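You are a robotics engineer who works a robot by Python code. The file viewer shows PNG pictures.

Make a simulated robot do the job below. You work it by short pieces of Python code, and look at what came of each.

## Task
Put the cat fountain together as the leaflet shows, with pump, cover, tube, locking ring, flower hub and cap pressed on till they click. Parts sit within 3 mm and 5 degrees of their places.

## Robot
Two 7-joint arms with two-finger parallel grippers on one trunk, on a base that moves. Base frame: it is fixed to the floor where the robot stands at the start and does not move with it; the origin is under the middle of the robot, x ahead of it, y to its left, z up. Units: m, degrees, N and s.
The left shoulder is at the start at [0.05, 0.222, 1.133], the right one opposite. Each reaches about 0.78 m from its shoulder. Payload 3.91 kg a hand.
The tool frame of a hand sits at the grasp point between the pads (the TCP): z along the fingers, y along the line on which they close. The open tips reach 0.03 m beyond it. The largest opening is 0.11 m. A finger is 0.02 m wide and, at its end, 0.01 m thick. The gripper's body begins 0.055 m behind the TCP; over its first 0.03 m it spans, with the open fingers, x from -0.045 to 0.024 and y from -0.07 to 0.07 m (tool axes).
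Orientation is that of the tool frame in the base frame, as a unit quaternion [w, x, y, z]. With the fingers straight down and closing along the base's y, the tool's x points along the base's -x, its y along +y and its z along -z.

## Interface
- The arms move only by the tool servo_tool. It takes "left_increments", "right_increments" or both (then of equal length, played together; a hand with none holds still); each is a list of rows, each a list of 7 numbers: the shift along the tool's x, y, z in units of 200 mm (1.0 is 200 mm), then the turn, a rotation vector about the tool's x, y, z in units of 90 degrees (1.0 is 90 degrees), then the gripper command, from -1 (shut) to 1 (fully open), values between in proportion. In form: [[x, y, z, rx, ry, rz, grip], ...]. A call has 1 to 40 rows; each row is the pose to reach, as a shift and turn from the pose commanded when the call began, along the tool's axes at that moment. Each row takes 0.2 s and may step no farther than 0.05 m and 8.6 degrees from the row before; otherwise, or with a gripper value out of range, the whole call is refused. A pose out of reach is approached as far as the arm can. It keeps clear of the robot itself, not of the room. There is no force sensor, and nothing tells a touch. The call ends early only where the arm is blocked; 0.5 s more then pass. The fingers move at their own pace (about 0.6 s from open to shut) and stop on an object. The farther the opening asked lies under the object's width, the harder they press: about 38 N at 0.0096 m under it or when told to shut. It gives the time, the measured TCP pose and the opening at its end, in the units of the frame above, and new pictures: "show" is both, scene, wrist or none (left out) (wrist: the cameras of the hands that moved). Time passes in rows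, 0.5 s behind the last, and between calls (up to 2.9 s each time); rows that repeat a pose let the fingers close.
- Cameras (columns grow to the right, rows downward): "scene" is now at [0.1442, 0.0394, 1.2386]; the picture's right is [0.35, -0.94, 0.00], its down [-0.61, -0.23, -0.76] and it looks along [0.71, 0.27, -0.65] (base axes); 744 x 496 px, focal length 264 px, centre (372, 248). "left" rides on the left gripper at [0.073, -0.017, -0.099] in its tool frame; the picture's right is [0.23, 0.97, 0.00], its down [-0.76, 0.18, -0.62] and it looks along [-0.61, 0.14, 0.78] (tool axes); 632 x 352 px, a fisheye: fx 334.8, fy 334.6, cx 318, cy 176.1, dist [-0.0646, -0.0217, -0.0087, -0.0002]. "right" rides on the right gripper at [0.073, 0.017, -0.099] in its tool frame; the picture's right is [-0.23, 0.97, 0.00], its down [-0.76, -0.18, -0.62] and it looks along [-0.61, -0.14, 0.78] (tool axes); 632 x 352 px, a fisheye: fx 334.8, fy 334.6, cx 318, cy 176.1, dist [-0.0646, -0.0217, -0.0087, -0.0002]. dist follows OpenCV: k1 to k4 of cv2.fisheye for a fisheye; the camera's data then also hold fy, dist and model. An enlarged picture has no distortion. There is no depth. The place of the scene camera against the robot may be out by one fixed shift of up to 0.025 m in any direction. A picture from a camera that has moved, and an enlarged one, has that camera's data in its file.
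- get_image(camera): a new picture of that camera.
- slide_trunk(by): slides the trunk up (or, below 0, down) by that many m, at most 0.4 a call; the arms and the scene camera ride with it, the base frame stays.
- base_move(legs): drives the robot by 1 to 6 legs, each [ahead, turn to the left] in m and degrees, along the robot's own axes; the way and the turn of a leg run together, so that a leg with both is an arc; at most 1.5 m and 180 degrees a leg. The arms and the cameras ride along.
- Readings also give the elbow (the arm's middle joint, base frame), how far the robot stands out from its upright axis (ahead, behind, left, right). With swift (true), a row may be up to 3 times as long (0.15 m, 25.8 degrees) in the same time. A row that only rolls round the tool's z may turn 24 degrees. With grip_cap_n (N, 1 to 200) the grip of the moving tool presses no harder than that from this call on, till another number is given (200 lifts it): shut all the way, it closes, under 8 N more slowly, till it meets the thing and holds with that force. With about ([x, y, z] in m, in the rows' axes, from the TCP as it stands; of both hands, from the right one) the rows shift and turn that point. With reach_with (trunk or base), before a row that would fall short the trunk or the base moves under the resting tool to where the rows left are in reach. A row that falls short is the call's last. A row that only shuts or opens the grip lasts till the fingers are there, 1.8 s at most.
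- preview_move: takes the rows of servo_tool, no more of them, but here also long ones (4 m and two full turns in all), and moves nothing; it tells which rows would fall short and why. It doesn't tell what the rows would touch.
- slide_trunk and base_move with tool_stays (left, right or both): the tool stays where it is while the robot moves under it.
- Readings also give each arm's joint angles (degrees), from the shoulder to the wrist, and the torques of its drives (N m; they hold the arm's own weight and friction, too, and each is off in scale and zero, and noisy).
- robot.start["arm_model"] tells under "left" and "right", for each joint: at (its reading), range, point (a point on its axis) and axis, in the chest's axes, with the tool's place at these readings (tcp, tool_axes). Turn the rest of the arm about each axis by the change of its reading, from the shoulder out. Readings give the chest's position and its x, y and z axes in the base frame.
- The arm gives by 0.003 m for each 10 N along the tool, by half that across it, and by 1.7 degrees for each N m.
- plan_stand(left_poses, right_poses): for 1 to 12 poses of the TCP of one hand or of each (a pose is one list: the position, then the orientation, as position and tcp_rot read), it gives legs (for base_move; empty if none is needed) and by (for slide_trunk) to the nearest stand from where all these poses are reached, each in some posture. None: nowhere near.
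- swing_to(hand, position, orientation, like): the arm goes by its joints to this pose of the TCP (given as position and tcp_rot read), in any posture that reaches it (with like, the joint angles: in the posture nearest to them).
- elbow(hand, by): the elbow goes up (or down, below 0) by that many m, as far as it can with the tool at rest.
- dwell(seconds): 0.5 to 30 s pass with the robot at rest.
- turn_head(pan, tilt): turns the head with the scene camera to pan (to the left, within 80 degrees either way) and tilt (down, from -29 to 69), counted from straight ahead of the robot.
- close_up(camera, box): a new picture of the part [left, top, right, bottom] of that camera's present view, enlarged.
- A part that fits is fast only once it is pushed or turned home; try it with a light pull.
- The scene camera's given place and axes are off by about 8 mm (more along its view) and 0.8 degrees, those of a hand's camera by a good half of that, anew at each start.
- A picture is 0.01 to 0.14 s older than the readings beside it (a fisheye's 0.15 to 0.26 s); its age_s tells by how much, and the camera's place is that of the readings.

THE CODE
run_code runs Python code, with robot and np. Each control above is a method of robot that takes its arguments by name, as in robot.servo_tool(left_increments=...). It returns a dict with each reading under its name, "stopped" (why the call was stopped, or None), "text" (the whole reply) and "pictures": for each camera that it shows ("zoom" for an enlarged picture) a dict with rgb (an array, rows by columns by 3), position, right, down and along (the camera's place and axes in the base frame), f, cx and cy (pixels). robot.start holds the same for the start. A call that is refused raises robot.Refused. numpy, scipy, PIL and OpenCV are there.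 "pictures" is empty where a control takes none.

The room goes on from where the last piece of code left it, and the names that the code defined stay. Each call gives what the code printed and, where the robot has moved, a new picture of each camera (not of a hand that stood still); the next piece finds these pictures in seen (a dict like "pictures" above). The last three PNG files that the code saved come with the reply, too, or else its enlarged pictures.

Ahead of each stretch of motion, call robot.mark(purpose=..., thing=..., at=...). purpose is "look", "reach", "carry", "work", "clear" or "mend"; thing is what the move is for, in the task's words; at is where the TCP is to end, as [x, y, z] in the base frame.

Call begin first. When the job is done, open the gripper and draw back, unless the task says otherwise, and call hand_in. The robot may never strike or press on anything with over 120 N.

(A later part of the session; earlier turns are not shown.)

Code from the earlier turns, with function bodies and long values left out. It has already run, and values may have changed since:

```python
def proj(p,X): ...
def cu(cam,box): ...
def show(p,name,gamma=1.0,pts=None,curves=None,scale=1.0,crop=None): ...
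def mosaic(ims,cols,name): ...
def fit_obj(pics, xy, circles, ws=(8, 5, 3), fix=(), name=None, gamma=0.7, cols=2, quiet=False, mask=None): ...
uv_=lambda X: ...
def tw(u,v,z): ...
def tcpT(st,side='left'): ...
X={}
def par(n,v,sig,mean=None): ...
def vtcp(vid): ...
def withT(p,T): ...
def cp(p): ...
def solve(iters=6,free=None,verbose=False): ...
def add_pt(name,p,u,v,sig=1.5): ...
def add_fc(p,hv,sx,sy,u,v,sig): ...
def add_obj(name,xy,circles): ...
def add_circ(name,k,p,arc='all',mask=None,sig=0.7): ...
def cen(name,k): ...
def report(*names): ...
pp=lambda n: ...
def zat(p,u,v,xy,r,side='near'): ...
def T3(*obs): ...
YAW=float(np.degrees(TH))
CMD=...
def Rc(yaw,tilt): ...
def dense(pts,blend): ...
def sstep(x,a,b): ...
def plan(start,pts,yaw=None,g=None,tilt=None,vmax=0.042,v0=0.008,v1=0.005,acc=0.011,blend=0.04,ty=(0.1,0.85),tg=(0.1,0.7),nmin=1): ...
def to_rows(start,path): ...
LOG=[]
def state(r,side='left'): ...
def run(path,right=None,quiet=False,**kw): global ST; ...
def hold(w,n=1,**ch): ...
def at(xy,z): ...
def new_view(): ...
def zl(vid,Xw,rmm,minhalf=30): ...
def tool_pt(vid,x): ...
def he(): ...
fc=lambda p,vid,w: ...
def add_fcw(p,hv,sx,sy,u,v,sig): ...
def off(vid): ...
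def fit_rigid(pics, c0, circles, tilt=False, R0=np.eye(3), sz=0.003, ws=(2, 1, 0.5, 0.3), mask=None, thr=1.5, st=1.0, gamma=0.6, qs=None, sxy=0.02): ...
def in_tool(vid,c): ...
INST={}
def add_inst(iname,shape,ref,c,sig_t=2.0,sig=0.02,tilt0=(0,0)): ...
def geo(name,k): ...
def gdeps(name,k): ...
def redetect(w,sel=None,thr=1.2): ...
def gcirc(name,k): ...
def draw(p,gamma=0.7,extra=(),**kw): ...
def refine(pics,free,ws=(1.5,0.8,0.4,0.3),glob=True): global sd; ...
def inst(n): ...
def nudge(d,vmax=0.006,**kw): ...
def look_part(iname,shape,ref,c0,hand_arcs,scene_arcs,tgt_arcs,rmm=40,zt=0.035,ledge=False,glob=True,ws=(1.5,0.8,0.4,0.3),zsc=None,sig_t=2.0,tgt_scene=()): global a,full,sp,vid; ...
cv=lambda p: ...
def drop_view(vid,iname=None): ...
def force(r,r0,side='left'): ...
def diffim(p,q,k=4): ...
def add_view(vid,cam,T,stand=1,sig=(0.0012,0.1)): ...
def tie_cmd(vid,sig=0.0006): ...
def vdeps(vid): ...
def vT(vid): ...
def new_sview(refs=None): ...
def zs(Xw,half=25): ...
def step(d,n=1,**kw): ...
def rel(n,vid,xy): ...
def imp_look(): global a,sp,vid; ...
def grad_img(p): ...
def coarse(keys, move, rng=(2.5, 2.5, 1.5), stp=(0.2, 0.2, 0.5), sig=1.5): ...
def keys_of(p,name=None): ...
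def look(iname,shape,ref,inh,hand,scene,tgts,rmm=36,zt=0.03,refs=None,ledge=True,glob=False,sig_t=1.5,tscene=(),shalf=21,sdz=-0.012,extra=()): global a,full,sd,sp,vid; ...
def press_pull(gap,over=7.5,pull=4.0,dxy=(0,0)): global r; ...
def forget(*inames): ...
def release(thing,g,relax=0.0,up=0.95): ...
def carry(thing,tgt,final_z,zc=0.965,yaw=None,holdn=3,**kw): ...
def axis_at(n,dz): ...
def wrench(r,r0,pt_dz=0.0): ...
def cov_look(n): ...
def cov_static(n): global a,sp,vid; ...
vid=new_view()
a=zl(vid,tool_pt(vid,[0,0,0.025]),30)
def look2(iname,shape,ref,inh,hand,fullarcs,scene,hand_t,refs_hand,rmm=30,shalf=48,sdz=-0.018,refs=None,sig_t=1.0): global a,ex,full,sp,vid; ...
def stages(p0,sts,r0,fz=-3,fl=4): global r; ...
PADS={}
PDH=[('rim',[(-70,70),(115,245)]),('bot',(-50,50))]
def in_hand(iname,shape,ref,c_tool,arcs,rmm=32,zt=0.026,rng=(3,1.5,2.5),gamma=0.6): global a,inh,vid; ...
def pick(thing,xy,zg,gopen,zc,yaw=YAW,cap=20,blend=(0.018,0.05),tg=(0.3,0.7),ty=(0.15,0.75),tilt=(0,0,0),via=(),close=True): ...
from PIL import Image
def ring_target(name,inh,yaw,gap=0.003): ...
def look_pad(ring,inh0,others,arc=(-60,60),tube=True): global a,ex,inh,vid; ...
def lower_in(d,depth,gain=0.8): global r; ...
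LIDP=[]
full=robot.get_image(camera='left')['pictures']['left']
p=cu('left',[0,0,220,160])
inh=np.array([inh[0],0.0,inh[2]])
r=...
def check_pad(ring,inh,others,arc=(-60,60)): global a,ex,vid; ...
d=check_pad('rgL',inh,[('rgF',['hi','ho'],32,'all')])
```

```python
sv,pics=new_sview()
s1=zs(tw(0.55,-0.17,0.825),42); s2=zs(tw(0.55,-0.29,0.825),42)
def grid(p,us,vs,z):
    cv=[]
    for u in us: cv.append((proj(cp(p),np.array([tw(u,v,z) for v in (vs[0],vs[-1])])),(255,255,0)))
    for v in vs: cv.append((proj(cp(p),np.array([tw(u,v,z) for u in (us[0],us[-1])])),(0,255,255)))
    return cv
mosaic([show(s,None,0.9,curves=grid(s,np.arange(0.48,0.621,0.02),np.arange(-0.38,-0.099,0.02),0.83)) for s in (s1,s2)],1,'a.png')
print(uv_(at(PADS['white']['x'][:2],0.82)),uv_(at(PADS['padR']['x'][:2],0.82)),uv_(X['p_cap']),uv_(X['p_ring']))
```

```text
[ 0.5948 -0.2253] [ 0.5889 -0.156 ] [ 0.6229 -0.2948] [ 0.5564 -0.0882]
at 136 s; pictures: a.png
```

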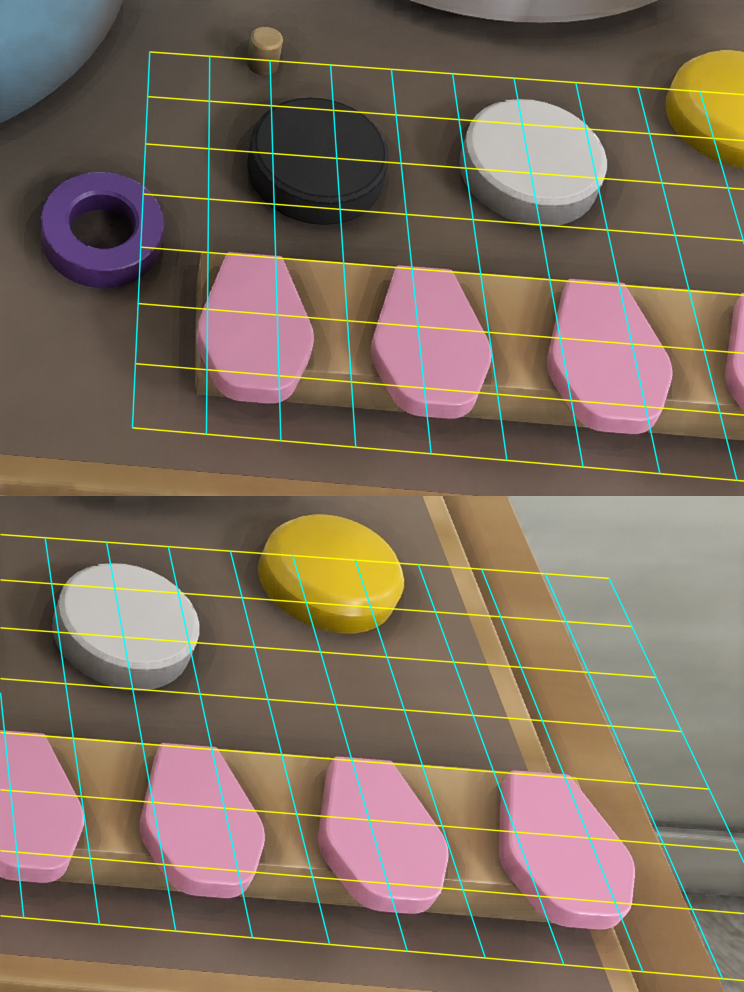

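```python
release('white filter pad',0.052)
r=pick('white filter pad',PADS['white']['x'][:2],0.846,0.057,0.972,yaw=YAW-45,blend=(0.02,0.06),close=False)
im=in_hand('pd','pad','rim',[0,0,0.0235],PDH,gamma=1.3); Image.fromarray(im).save('a.png')
```

```text
t 140.4 stopped None | pos [0.635  0.0072 0.8472] meas-cmd mm [-1.04  1.41  1.2 ] rot [-0.09  0.14 -0.17] w 0.0572 q [66.6, 37.3, -75.1, 92.2, 71.7, -90.8, 45.4] chest z 1.1328
(array([ 0.2, -0.7, -0.5]), 0.98)
{('pd', 'rim', 'L55'): (57, 0.26), ('pd', 'bot', 'L55'): (22, 0.4)}
in hand [-0.5022 -0.5029 24.3352] tilt [-0.2874 -0.3332]
at 140 s; pictures: scene, left, a.png
```

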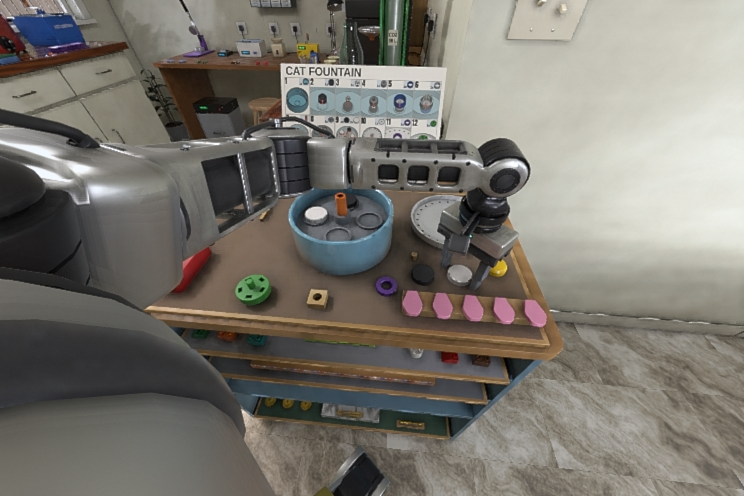

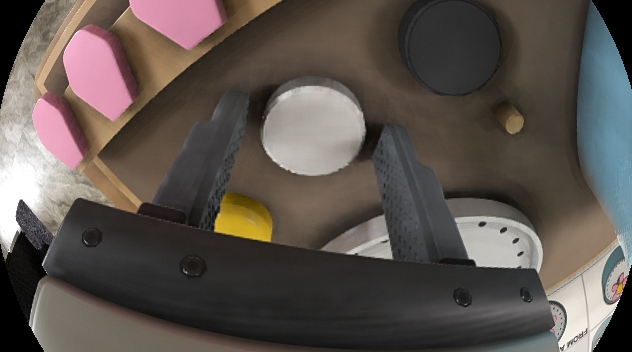

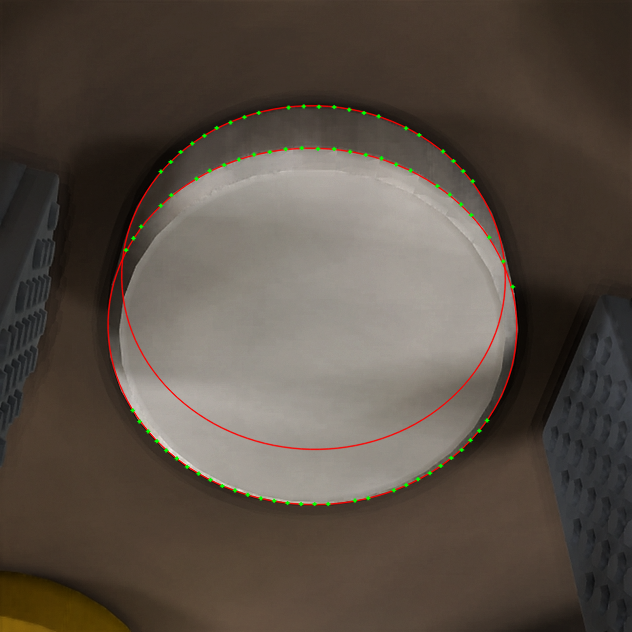

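```python
VW=vid
PETP=[]
for box in ([25,80,125,180],[55,15,165,125],[120,0,240,120],[195,170,295,270]):
    p=cu('left',box); p['vid']=vid; PETP.append(p)
mosaic([show(p,None,0.8) for p in PETP],2,'a.png')
# black pad and lid as ties for this view
pb=zl(vid,at(PADS['padR']['x'][:2],0.8234),30); add_inst('pR','pad','rim',at(PADS['padR']['x'][:2],0.8234),0.01,sig=[0.001,0.001,0.0003])
add_inst('pW','pad','rim',at(PADS['white']['x'][:2],0.8234),0.01,sig=[0.001,0.001,0.0003])
for k,ar in PDH: add_circ('pW',k,a,ar); add_circ('pR',k,pb,ar)
print(coarse(keys_of(a)+keys_of(pb),vid)); refine([a,pb],['v_'+vid,'i_pR','i_pW'],ws=(0.8,0.4,0.3),glob=False)
print(inst('pR'),inst('pW'),off(vid)*1000)
mosaic([draw(a),draw(pb,0.5)],2,'b.png')
```

```text
(array([-0.7,  0.7, -0.5]), 0.94)
{('pW', 'rim', 'L55'): (55, 0.37), ('pR', 'rim', 'L55'): (40, 0.36), ('pW', 'bot', 'L55'): (23, 0.38), ('pR', 'bot', 'L55'): (20, 0.22)}
[0.6052 0.0684 0.8234] [0.6358 0.0059 0.8234] [-0.3839  0.8755  1.5895]
at 140 s; pictures: a.png, b.png
```

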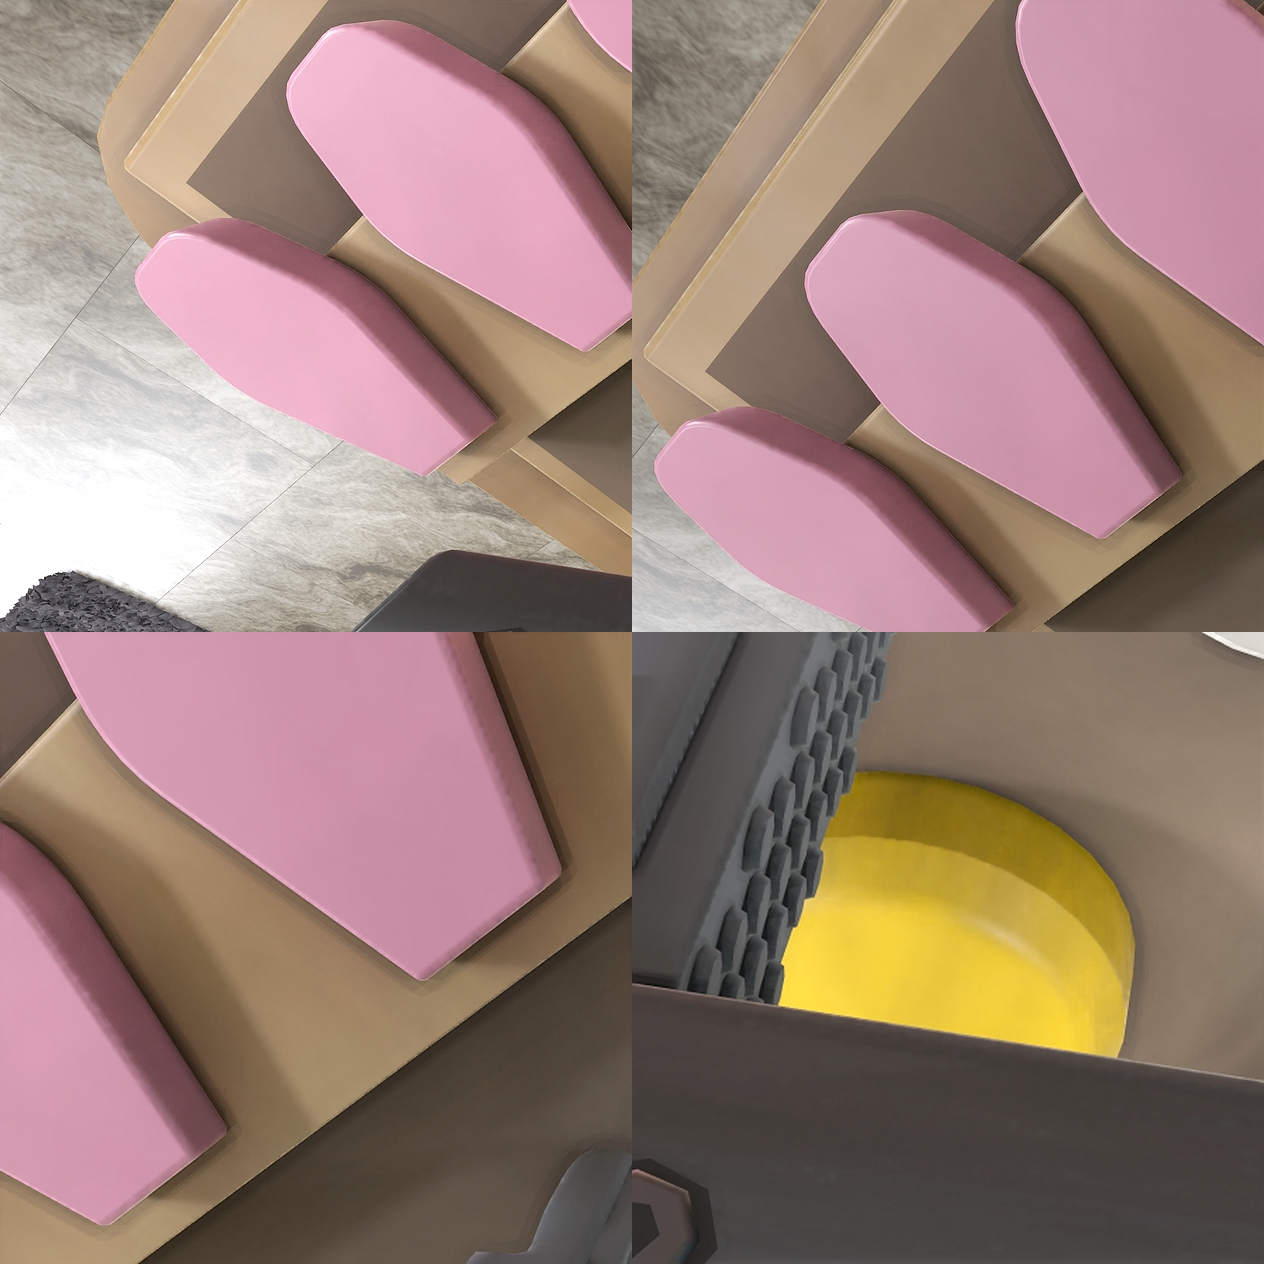

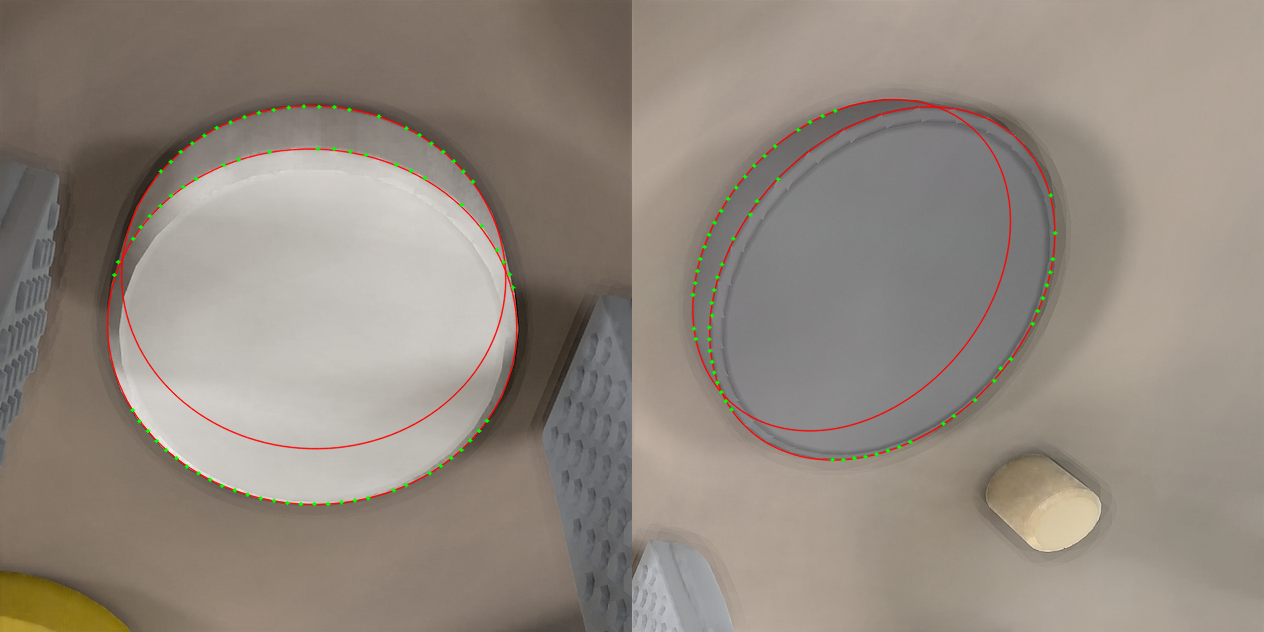

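```python
r=run(hold(CMD['left'],1,g=0.0),grip_cap_n=20)
inh=np.array([inh[0],0.0,inh[2]])
if 0.040<r['left_width']<0.045:
    tgt=ring_target('rgR',inh,YAW-60,gap=0.0025)+[0.0004,0.0003,0]; print(tgt)
    r=carry('white filter pad',tgt,tgt[2]-0.008,zc=0.958,yaw=YAW-60,blend=[0.05,0.025])
    d=look_pad('rgR',inh,[('rgF',['hi','ho'],32,'all')])
```

```text
t 141.6 stopped None | pos [0.6358 0.0065 0.8468] meas-cmd mm [-0.24  0.71  0.8 ] rot [ 0.    0.   -0.17] w 0.0425 q [67.4, 37.5, -76.5, 92.3, 72.2, -90.1, 45.9] chest z 1.1345
[0.6453 0.2042 0.9135]
t 144.7 stopped None | pos [0.6455 0.2034 0.9135] meas-cmd mm [ 0.16 -0.77 -0.04] rot [0.04 0.11 0.2 ] w 0.0425 q [67.9, 69.2, -68.3, 102.0, 82.7, -92.6, 9.6] chest z 1.1331
coarse view (array([-0.5,  0.7, -0.5]), 0.51)
coarse part (array([ 0.1, -0. ,  0. ]), 0.99)
{('rgR', 'hi', 'L56'): (25, 0.36), ('rgR', 'ho', 'L56'): (20, 0.34), ('rgF', 'hi', 'L56'): (9, 0.12), ('rgF', 'ho', 'L56'): (15, 0.36), ('pd', 'rim', 'L56'): (59, 0.32), ('pd', 'bot', 'L56'): (23, 0.36)}
pd [0.6461 0.2026 0.8911] tilt [-0.3494 -0.2446] off target mm [ 0.7595 -0.9479] in tool [-0.4872 -0.0484 24.0873] true-cmd [ 0.4472 -1.2363  1.6072] true-read [ 0.2859 -0.4704  1.6472]
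offset, gap to ring top [ 0.7595 -0.9479  4.3543]
at 145 s; pictures: scene, left, a.png
```

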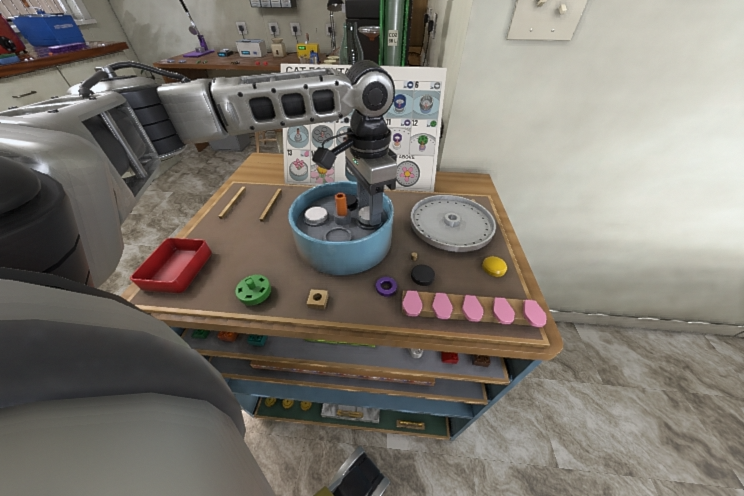

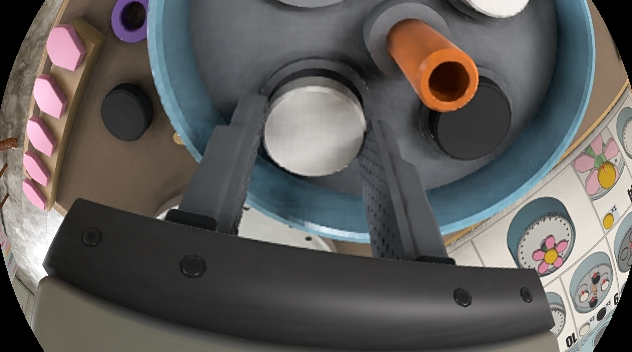

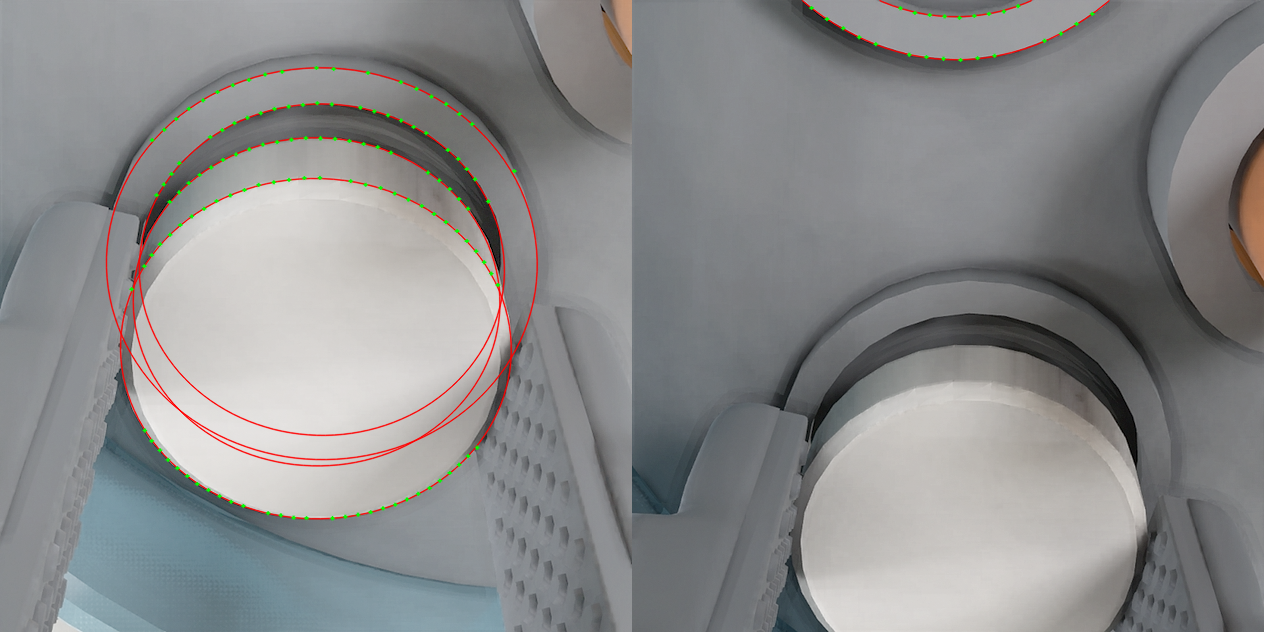

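```python
drop_view(vid)
d=look_pad('rgR',inh,[('tuS',['hi'],14,'all')])
if np.hypot(d[0],d[1])<2 and 2<d[2]<6:
    lower_in(d,4.8,gain=0.7)
    d=check_pad('rgR',inh,[('tuS',['hi'],14,'all')])
```

```text
coarse view (array([-0.3,  0.5, -1. ]), 0.96)
coarse part (array([-0. , -0. , -0.2]), 0.99)
{('rgR', 'hi', 'L57'): (25, 0.38), ('rgR', 'ho', 'L57'): (21, 0.43), ('tuS', 'hi', 'L57'): (86, 0.32), ('pd', 'rim', 'L57'): (57, 0.34), ('pd', 'bot', 'L57'): (23, 0.31)}
pd [0.6464 0.2026 0.8899] tilt [-0.4875 -0.3212] off target mm [ 1.1169 -0.9938] in tool [-0.4955 -0.0399 24.1047] true-cmd [ 0.7806 -1.2047  0.4825] true-read [ 0.6193 -0.4387  0.5224]
offset, gap to ring top [ 1.1169 -0.9938  3.2135]
t 146.2 stopped None | pos [0.6436 0.2051 0.908 ] meas-cmd mm [-0.96  0.24  2.47] rot [-0.04 -0.11  0.31] w 0.0425 q [67.1, 69.6, -68.5, 102.3, 82.4, -91.5, 9.6] chest z 1.1331
force [-0.9  0.1 -3.7] sank 5.499999999999949
coarse view (array([-1.1,  0.9,  0. ]), 0.94)
{('rgR', 'hi', 'L58'): (22, 0.66), ('rgR', 'ho', 'L58'): (23, 0.53), ('tuS', 'hi', 'L58'): (85, 0.37)}
offset, bottom against ring top [-0.4144  0.1508 -2.7638] true-cmd [-0.0052 -0.773   2.5185]
at 146 s; pictures: scene, left, a.png
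```

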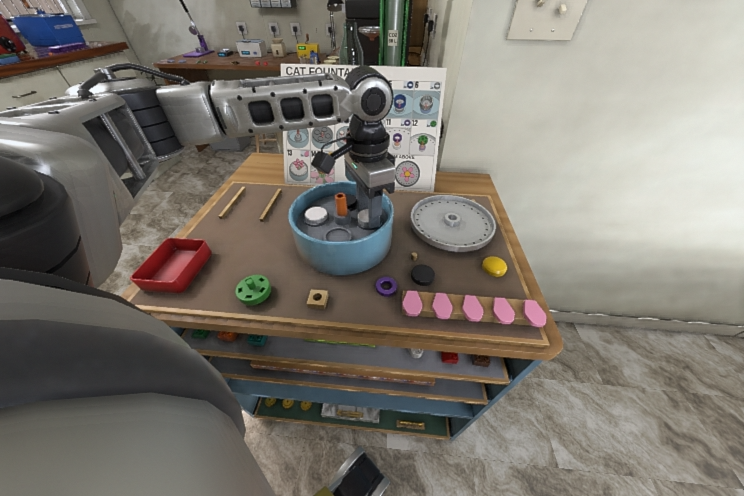

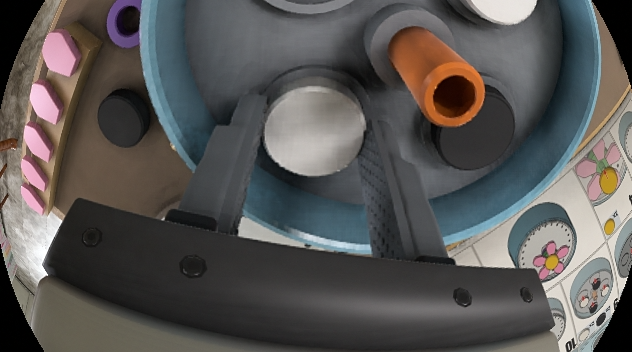

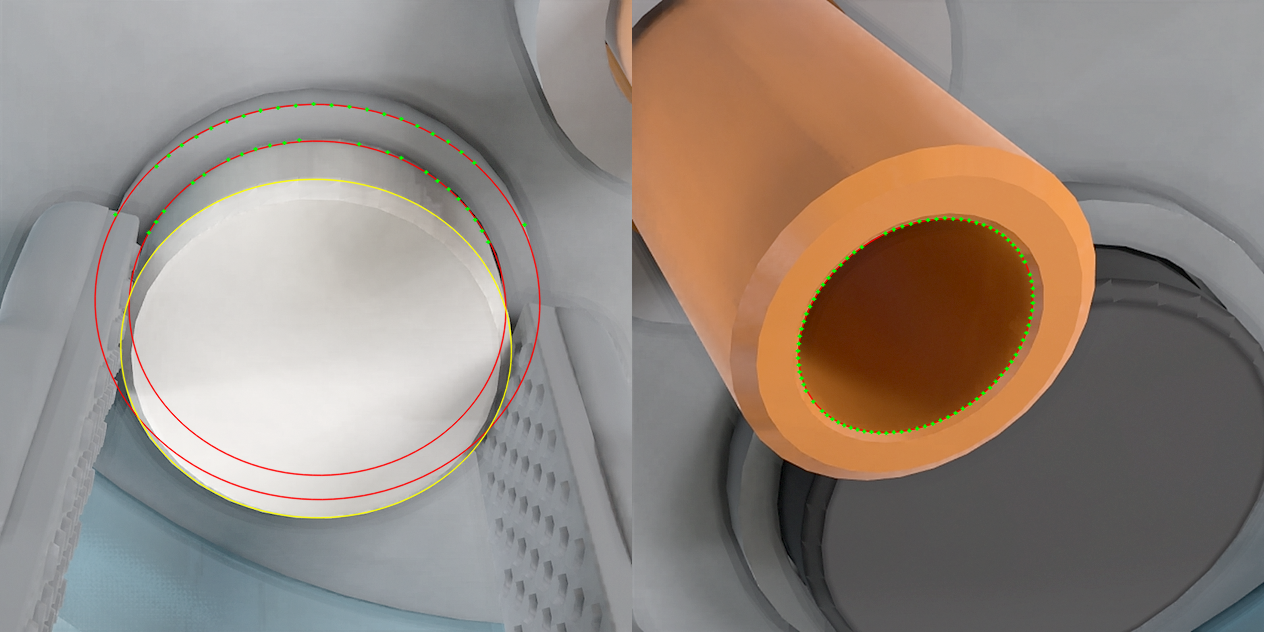

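```python
r0=LOG[-2][1]
w=dict(CMD['left']); w['p']=w['p']+np.array([0.55,-0.35,0])/1000
r=run(hold(w,3)); print(force(r,r0))
d=check_pad('rgR',inh,[('tuS',['hi'],14,'all')])
```

```text
t 147.3 stopped None | pos [0.6458 0.2029 0.9061] meas-cmd mm [ 0.69 -1.61  0.57] rot [0.04 0.11 0.31] w 0.0425 q [67.0, 69.3, -68.6, 102.2, 82.2, -91.5, 9.7] chest z 1.1331
[-0.3  0.1  0.3]
coarse view (array([ 0.9, -1.1,  0.5]), 0.86)
{('rgR', 'hi', 'L59'): (17, 0.48), ('rgR', 'ho', 'L59'): (10, 0.75), ('tuS', 'hi', 'L59'): (85, 0.13)}
offset, bottom against ring top [-0.2215 -0.0464 -4.6685] true-cmd [-0.3609 -0.6165  0.6137]
at 147 s; pictures: scene, a.png
```

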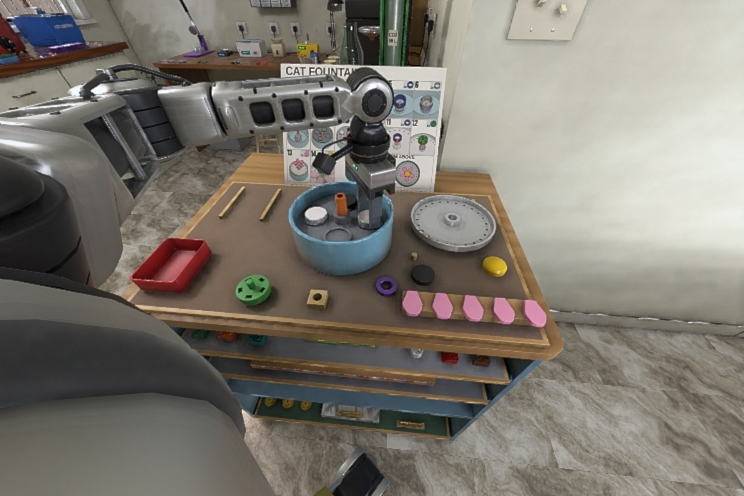

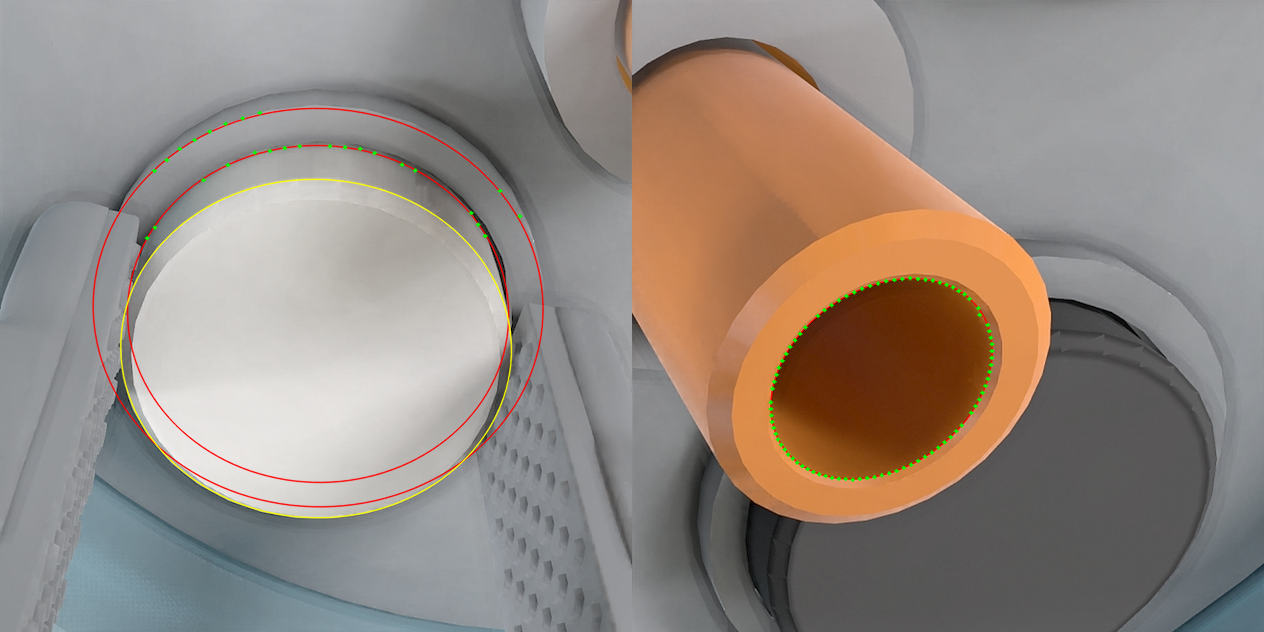

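```python
release('white filter pad',0.052)
r=pick('black filter pad',inst('pR')[:2],0.8458,0.057,0.948,yaw=YAW,blend=(0.018,0.04),ty=(0.22,0.85),close=False)
im=in_hand('pd','pad','rim',[0,0,0.0235],PDH,gamma=0.5); Image.fromarray(im).save('a.png')
```

```text
t 151.5 stopped None | pos [0.6051 0.0684 0.8455] meas-cmd mm [-0.09  0.   -0.3 ] rot [-0.13  0.09  0.05] w 0.0578 q [61.7, 50.1, -73.1, 105.2, 71.6, -89.4, 90.8] chest z 1.1357
(array([0.4, 0.1, 0.5]), 0.91)
{('pd', 'rim', 'L60'): (47, 0.83), ('pd', 'bot', 'L60'): (23, 0.36)}
in hand [-0.2998 -0.1078 22.9907] tilt [-0.6631  0.543 ]
at 152 s; pictures: scene, left, a.png
```

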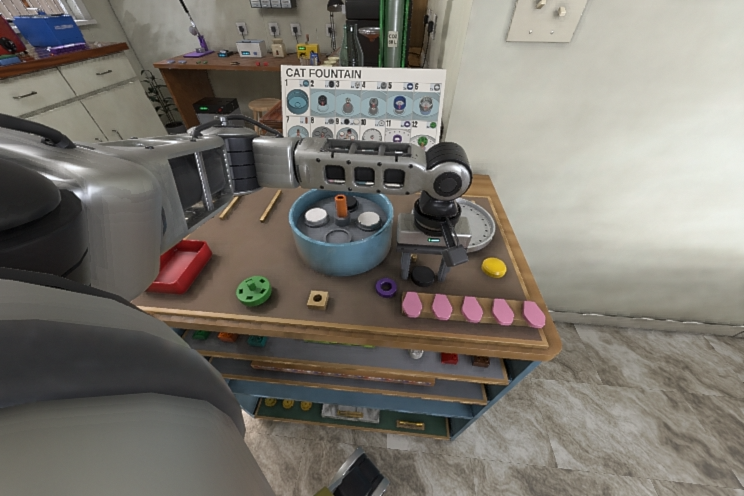

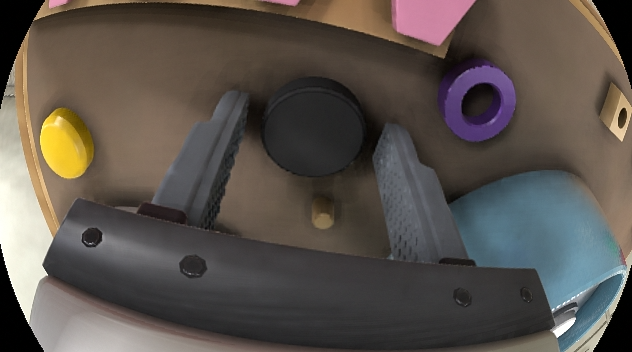

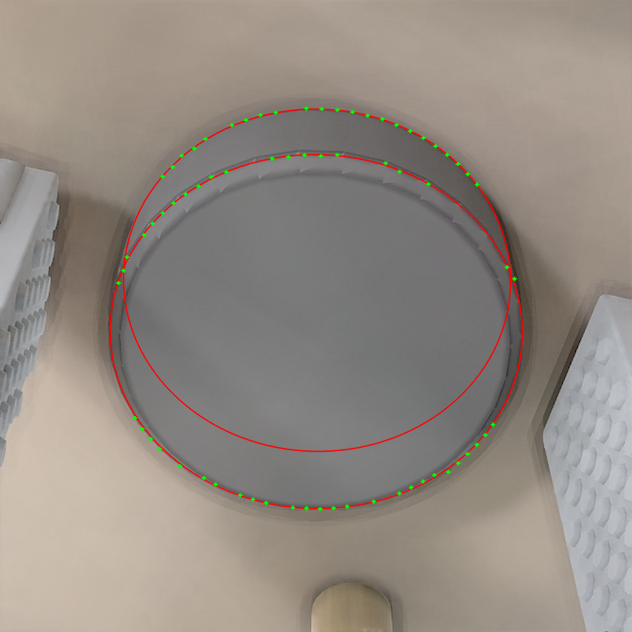

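```python
VB=vid
for k,ar in PDH: add_circ('pR',k,a,ar)
print(coarse(keys_of(a),vid)); refine([a],['v_'+vid],ws=(0.8,0.4,0.3),glob=False); print(off(vid)*1000)
sv,pics=new_sview([('tuS',['hi'],'all'),('hub',['top'],'all')])
rh=zl(vid,at(X['p_ring'],0.82),26); rs=zs(at(X['p_ring'],0.817),10)
ch=zl(vid,at(X['p_cap'],0.822),32); cs=zs(at(X['p_cap'],0.82),11)
mosaic([show(p,None,0.7) for p in (rh,rs,ch,cs)],2,'a.png')
```

```text
(array([ 0.3, -0.1, -1. ]), 0.92)
{('pR', 'rim', 'L60'): (47, 0.94), ('pR', 'bot', 'L60'): (23, 0.35)}
[-0.3938  0.1858  0.922 ]
at 152 s; pictures: a.png
```

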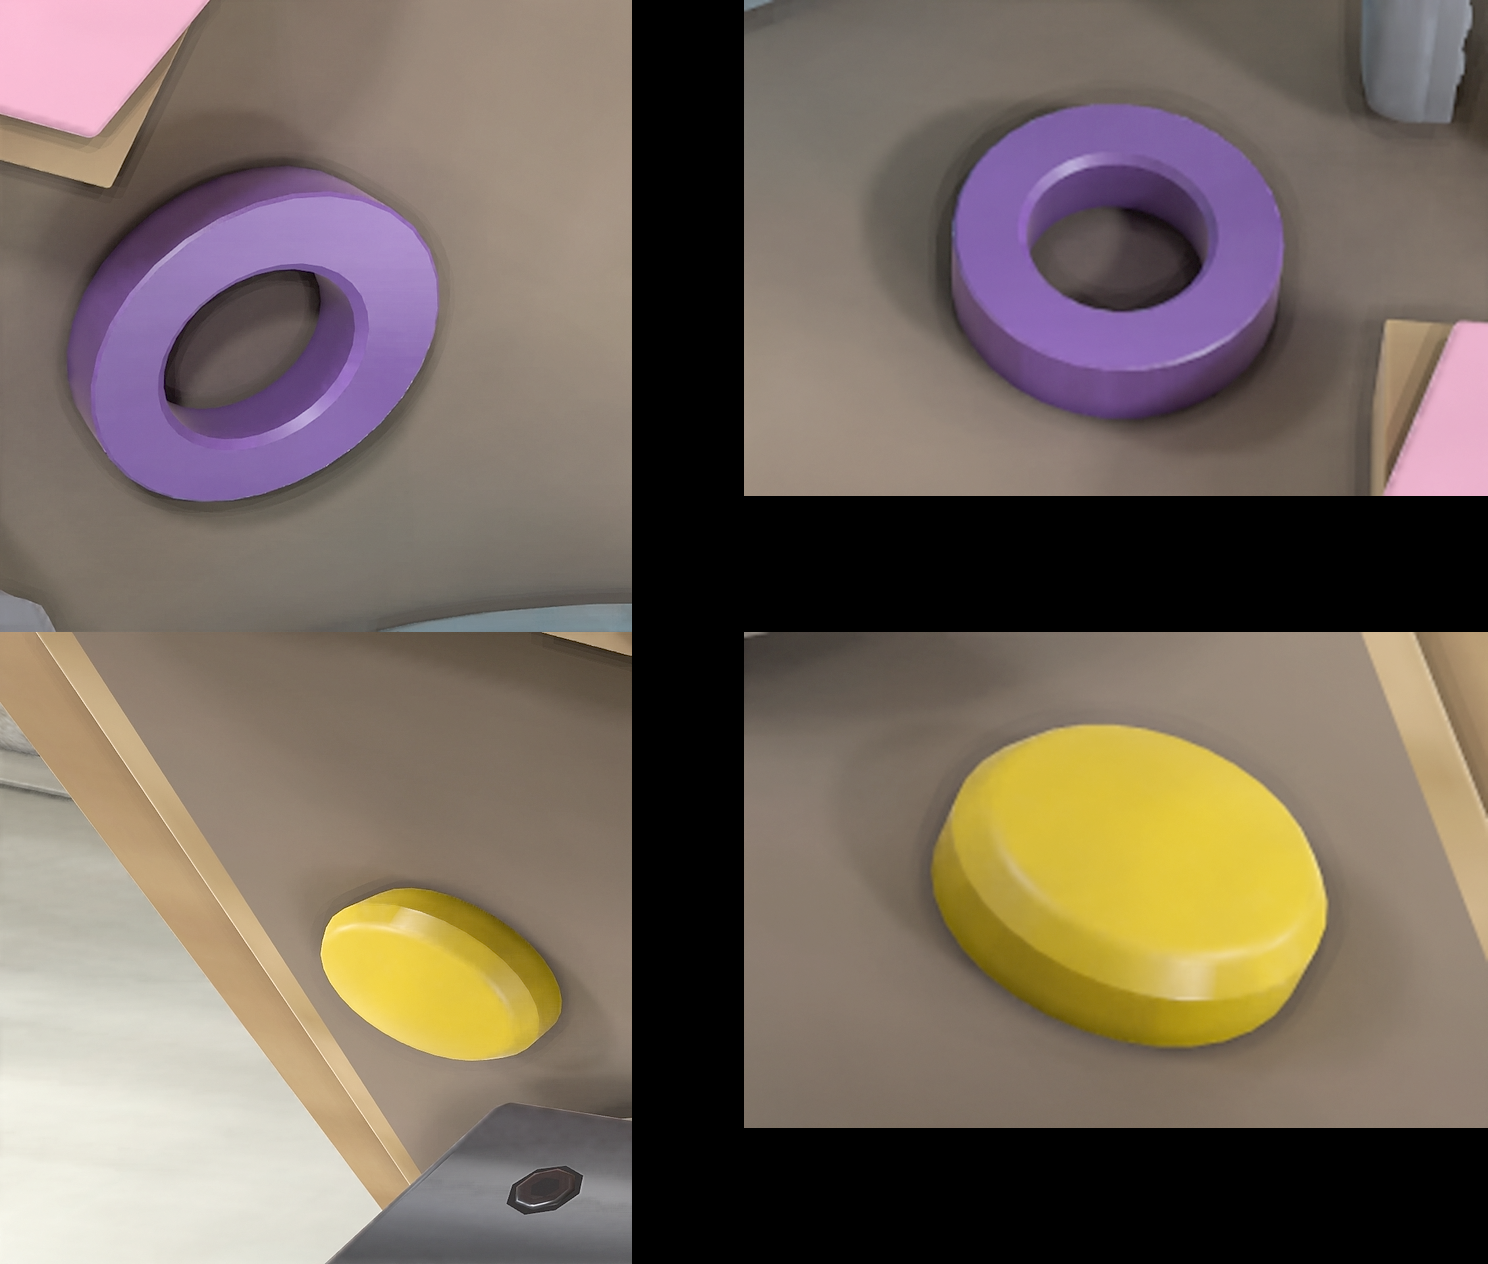

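```python
c=T3((rh,263,354),(rs,1118-744,235)); print('ring centre',c)
c=c[0] if isinstance(c,tuple) else c
FR=fit_obj([rh,rs],c[:2],[[0.019,c[2],'all'],[0.0113,c[2],'all'],[0.019,0.8108,(-60,60)]],ws=(14,8,4,2),name='ring')
cc=T3((ch,430,1000-632),(cs,1140-744,845-632)); print('cap',cc)
cc=cc[0] if isinstance(cc,tuple) else cc
FC=fit_obj([ch,cs],cc[:2],[[0.0235,0.8205,(-70,70)],[0.0235,0.8108,(-65,65)],[0.02,cc[2],(130,230)]],ws=(14,8,4,2),name='cap')
mosaic(FR['ims']+FC['ims'],2,'a.png')
```

```text
ring centre (array([0.549 , 0.1189, 0.8217]), [0.1, 0.1])
ring xy [0.5496 0.1194] (r 18.88 z 821.2) (r 10.40 z 820.7) (r 18.74 z 811.8) med res 0.27
cap (array([ 0.6912, -0.0497,  0.8243]), [0.7, 0.7])
cap xy [ 0.6897 -0.0503] (r 22.30 z 822.5) (r 22.04 z 813.6) (r 18.17 z 827.2) med res 0.23
at 152 s; pictures: a.png
```

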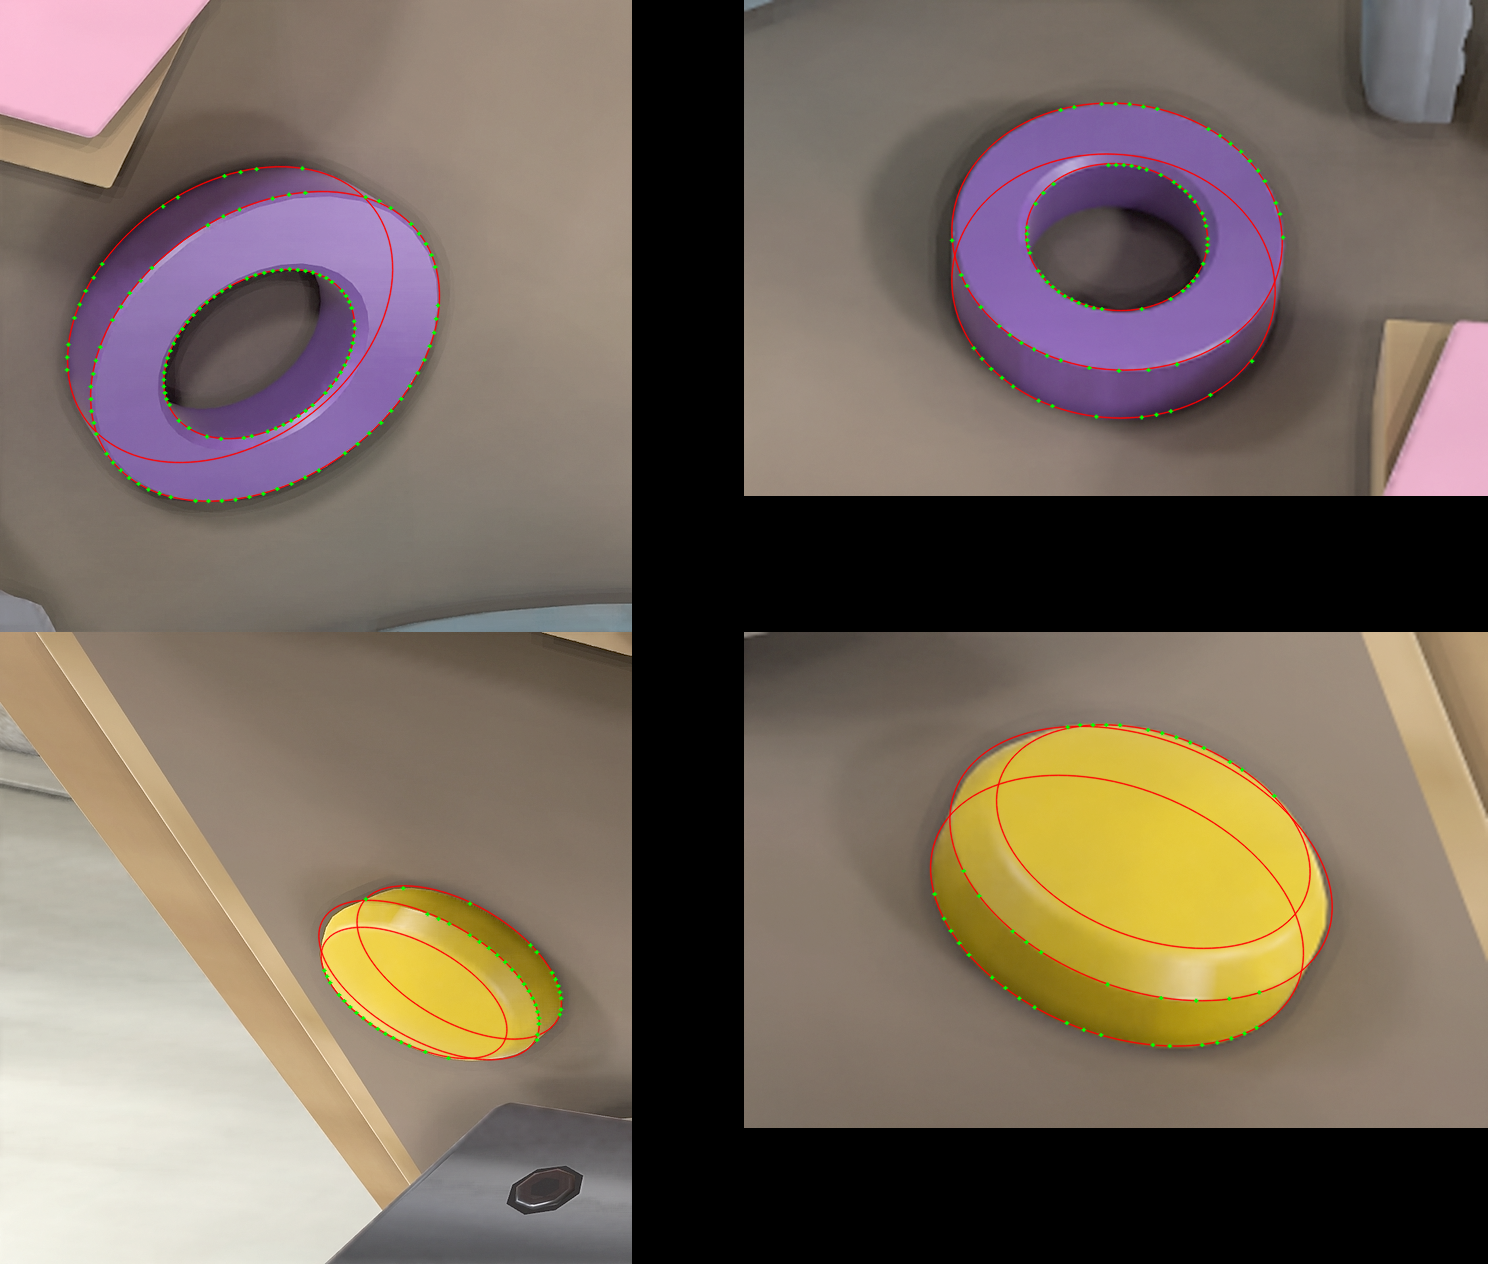

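```python
r=run(hold(CMD['left'],1,g=0.0),grip_cap_n=20)
inh=np.array([inh[0]-0.0002,0.0,inh[2]])
if 0.040<r['left_width']<0.045:
    tgt=ring_target('rgF',inh,YAW,gap=0.0025)+[0.0002,0.0006,0]; print(tgt)
    r=carry('black filter pad',tgt,tgt[2]-0.008,zc=0.958,yaw=YAW,blend=[0.045,0.025])
    d=look_pad('rgF',inh,[])
```

```text
t 152.6 stopped None | pos [0.6051 0.0685 0.8455] meas-cmd mm [-0.09  0.1  -0.3 ] rot [-0.11 -0.02  0.05] w 0.0424 q [61.7, 50.1, -73.1, 105.2, 71.6, -89.4, 90.8] chest z 1.1357
[0.5752 0.2346 0.9122]
t 155.5 stopped None | pos [0.5742 0.2354 0.9121] meas-cmd mm [-1.04  0.8  -0.09] rot [-0.11 -0.02  0.05] w 0.0424 q [58.4, 84.0, -63.9, 118.8, 84.8, -86.9, 72.4] chest z 1.1357
coarse view (array([-0.1,  0.9,  1.5]), 0.92)
coarse part (array([-0.2, -0. ,  0. ]), 0.98)
{('rgF', 'hi', 'L61'): (18, 0.7), ('rgF', 'ho', 'L61'): (25, 0.54), ('pd', 'rim', 'L61'): (50, 0.24), ('pd', 'bot', 'L61'): (21, 0.28)}
pd [0.574  0.2343 0.8891] tilt [ 0.0413 -0.0836] off target mm [-1.5129  0.0842] in tool [-0.11   -0.0748 22.7483] true-cmd [-1.3882 -0.2594 -0.3611] true-read [-0.3526 -1.0605 -0.2662]
offset, gap to ring top [-1.5129  0.0842  2.3815]
at 156 s; pictures: scene, left, a.png
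```

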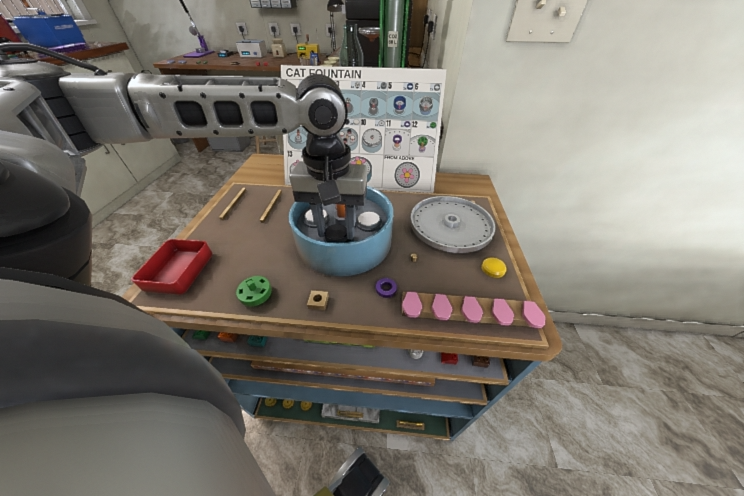

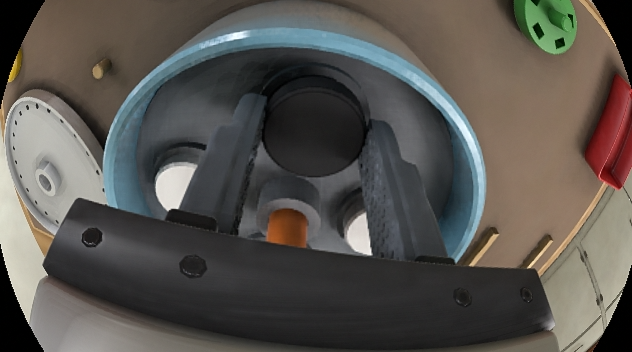

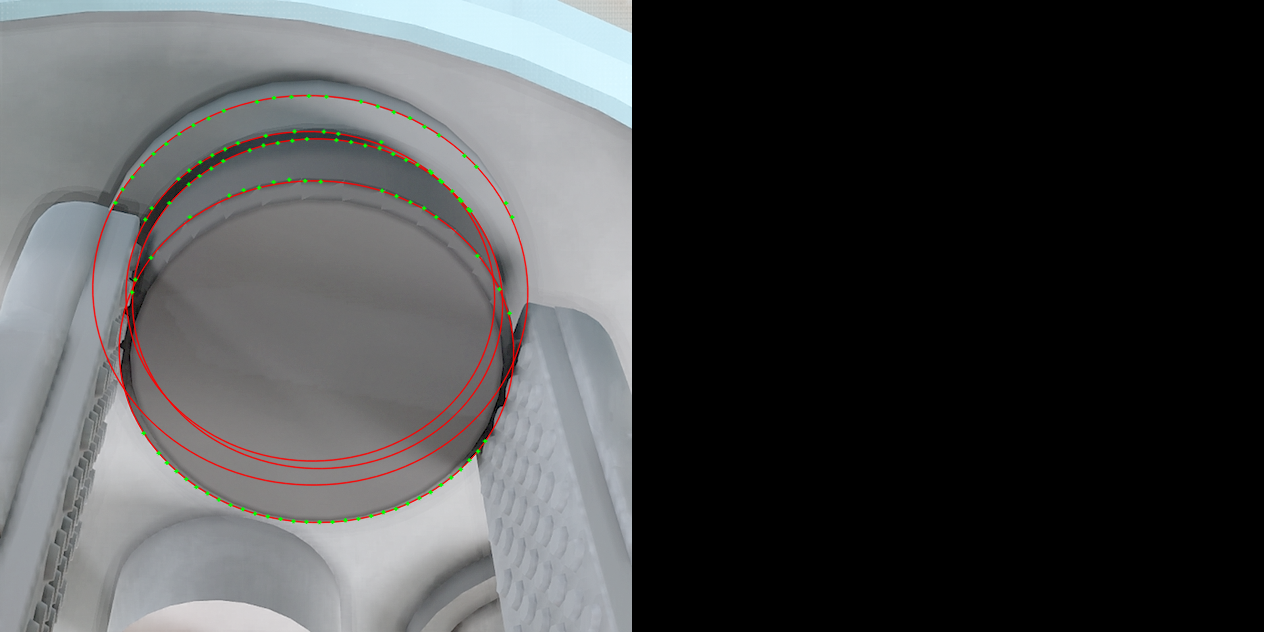

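```python
print(INST, [k for k in X if k.startswith('tray') or k.startswith('bowl') or k.startswith('xy_')])
drop_view(vid)
d=look_pad('rgF',inh,[('lid',['ho','hi'],24,'all'),('hub',['top'],34,'all')])
```

```text
{'pumpA': ('pump', 'top'), 'pumpB': ('pump', 'top'), 'pumpC': ('pump', 'top'), 'pumpD': ('pump', 'top'), 'pumpS': ('pump', 'top'), 'covG': ('cover', 'rim'), 'covA': ('cover', 'rim'), 'covB': ('cover', 'rim'), 'covC': ('cover', 'rim'), 'covD': ('cover', 'rim'), 'spG': ('sponge', 'ho'), 'covS': ('cover', 'rim'), 'spA': ('sponge', 'ho'), 'spB': ('sponge', 'ho'), 'cgG': ('cage', 'ho'), 'spS': ('sponge', 'ho'), 'cgA': ('cage', 'ho'), 'cgB': ('cage', 'ho'), 'tuG': ('tube', 'hi'), 'cgS': ('cage', 'ho'), 'tuA': ('tube', 'hi'), 'tuB': ('tube', 'hi'), 'tuC': ('tube', 'hi'), 'tuD': ('tube', 'hi'), 'cvH': ('cover', 'rim'), 'cvI': ('cover', 'rim'), 'cvJ': ('cover', 'rim'), 'cvK': ('cover', 'rim'), 'cvL': ('cover', 'rim'), 'cvM': ('cover', 'rim'), 'cvN': ('cover', 'rim'), 'cvO': ('cover', 'rim'), 'cvP': ('cover', 'rim'), 'cvQ': ('cover', 'rim'), 'trG': ('tray', 'ho'), 'tuS': ('tube', 'hi'), 'trA': ('tray', 'ho'), 'trB': ('tray', 'ho'), 'pG': ('pad', 'rim'), 'rgF': ('rg', 'hi'), 'rgBk': ('rg', 'hi'), 'rgL': ('rg', 'hi'), 'rgR': ('rg', 'hi'), 'pd': ('pad', 'rim'), 'p2': ('pad', 'rim'), 'pR': ('pad', 'rim'), 'pW': ('pad', 'rim')} ['xy_pump', 'xy_bowl', 'bowl.so', 'bowl.si', 'xy_tray', 'tray.ho', 'tray.hi', 'xy_tube', 'xy_hub', 'xy_sponge', 'xy_lid', 'bowl.le', 'bowl.ri', 'xy_cover', 'xy_cage', 'tray.out']
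coarse view (array([ 1.9, -0.1,  1. ]), 0.88)
coarse part (array([ 0.1,  0.2, -0.2]), 0.98)
{('rgF', 'hi', 'L62'): (10, 0.49), ('rgF', 'ho', 'L62'): (10, 0.6), ('lid', 'ho', 'L62'): (83, 0.47), ('lid', 'hi', 'L62'): (80, 0.53), ('hub', 'top', 'L62'): (40, 0.58), ('pd', 'rim', 'L62'): (49, 0.33), ('pd', 'bot', 'L62'): (22, 0.31)}
pd [0.5724 0.2354 0.8884] tilt [-0.2276 -0.1765] off target mm [-3.079   1.2008] in tool [-0.1042 -0.0174 22.7045] true-cmd [-2.9462  0.7704 -1.0809] true-read [-1.9106 -0.0308 -0.9859]
offset, gap to ring top [-3.079   1.2008  1.7055]
at 156 s; pictures: a.png
```

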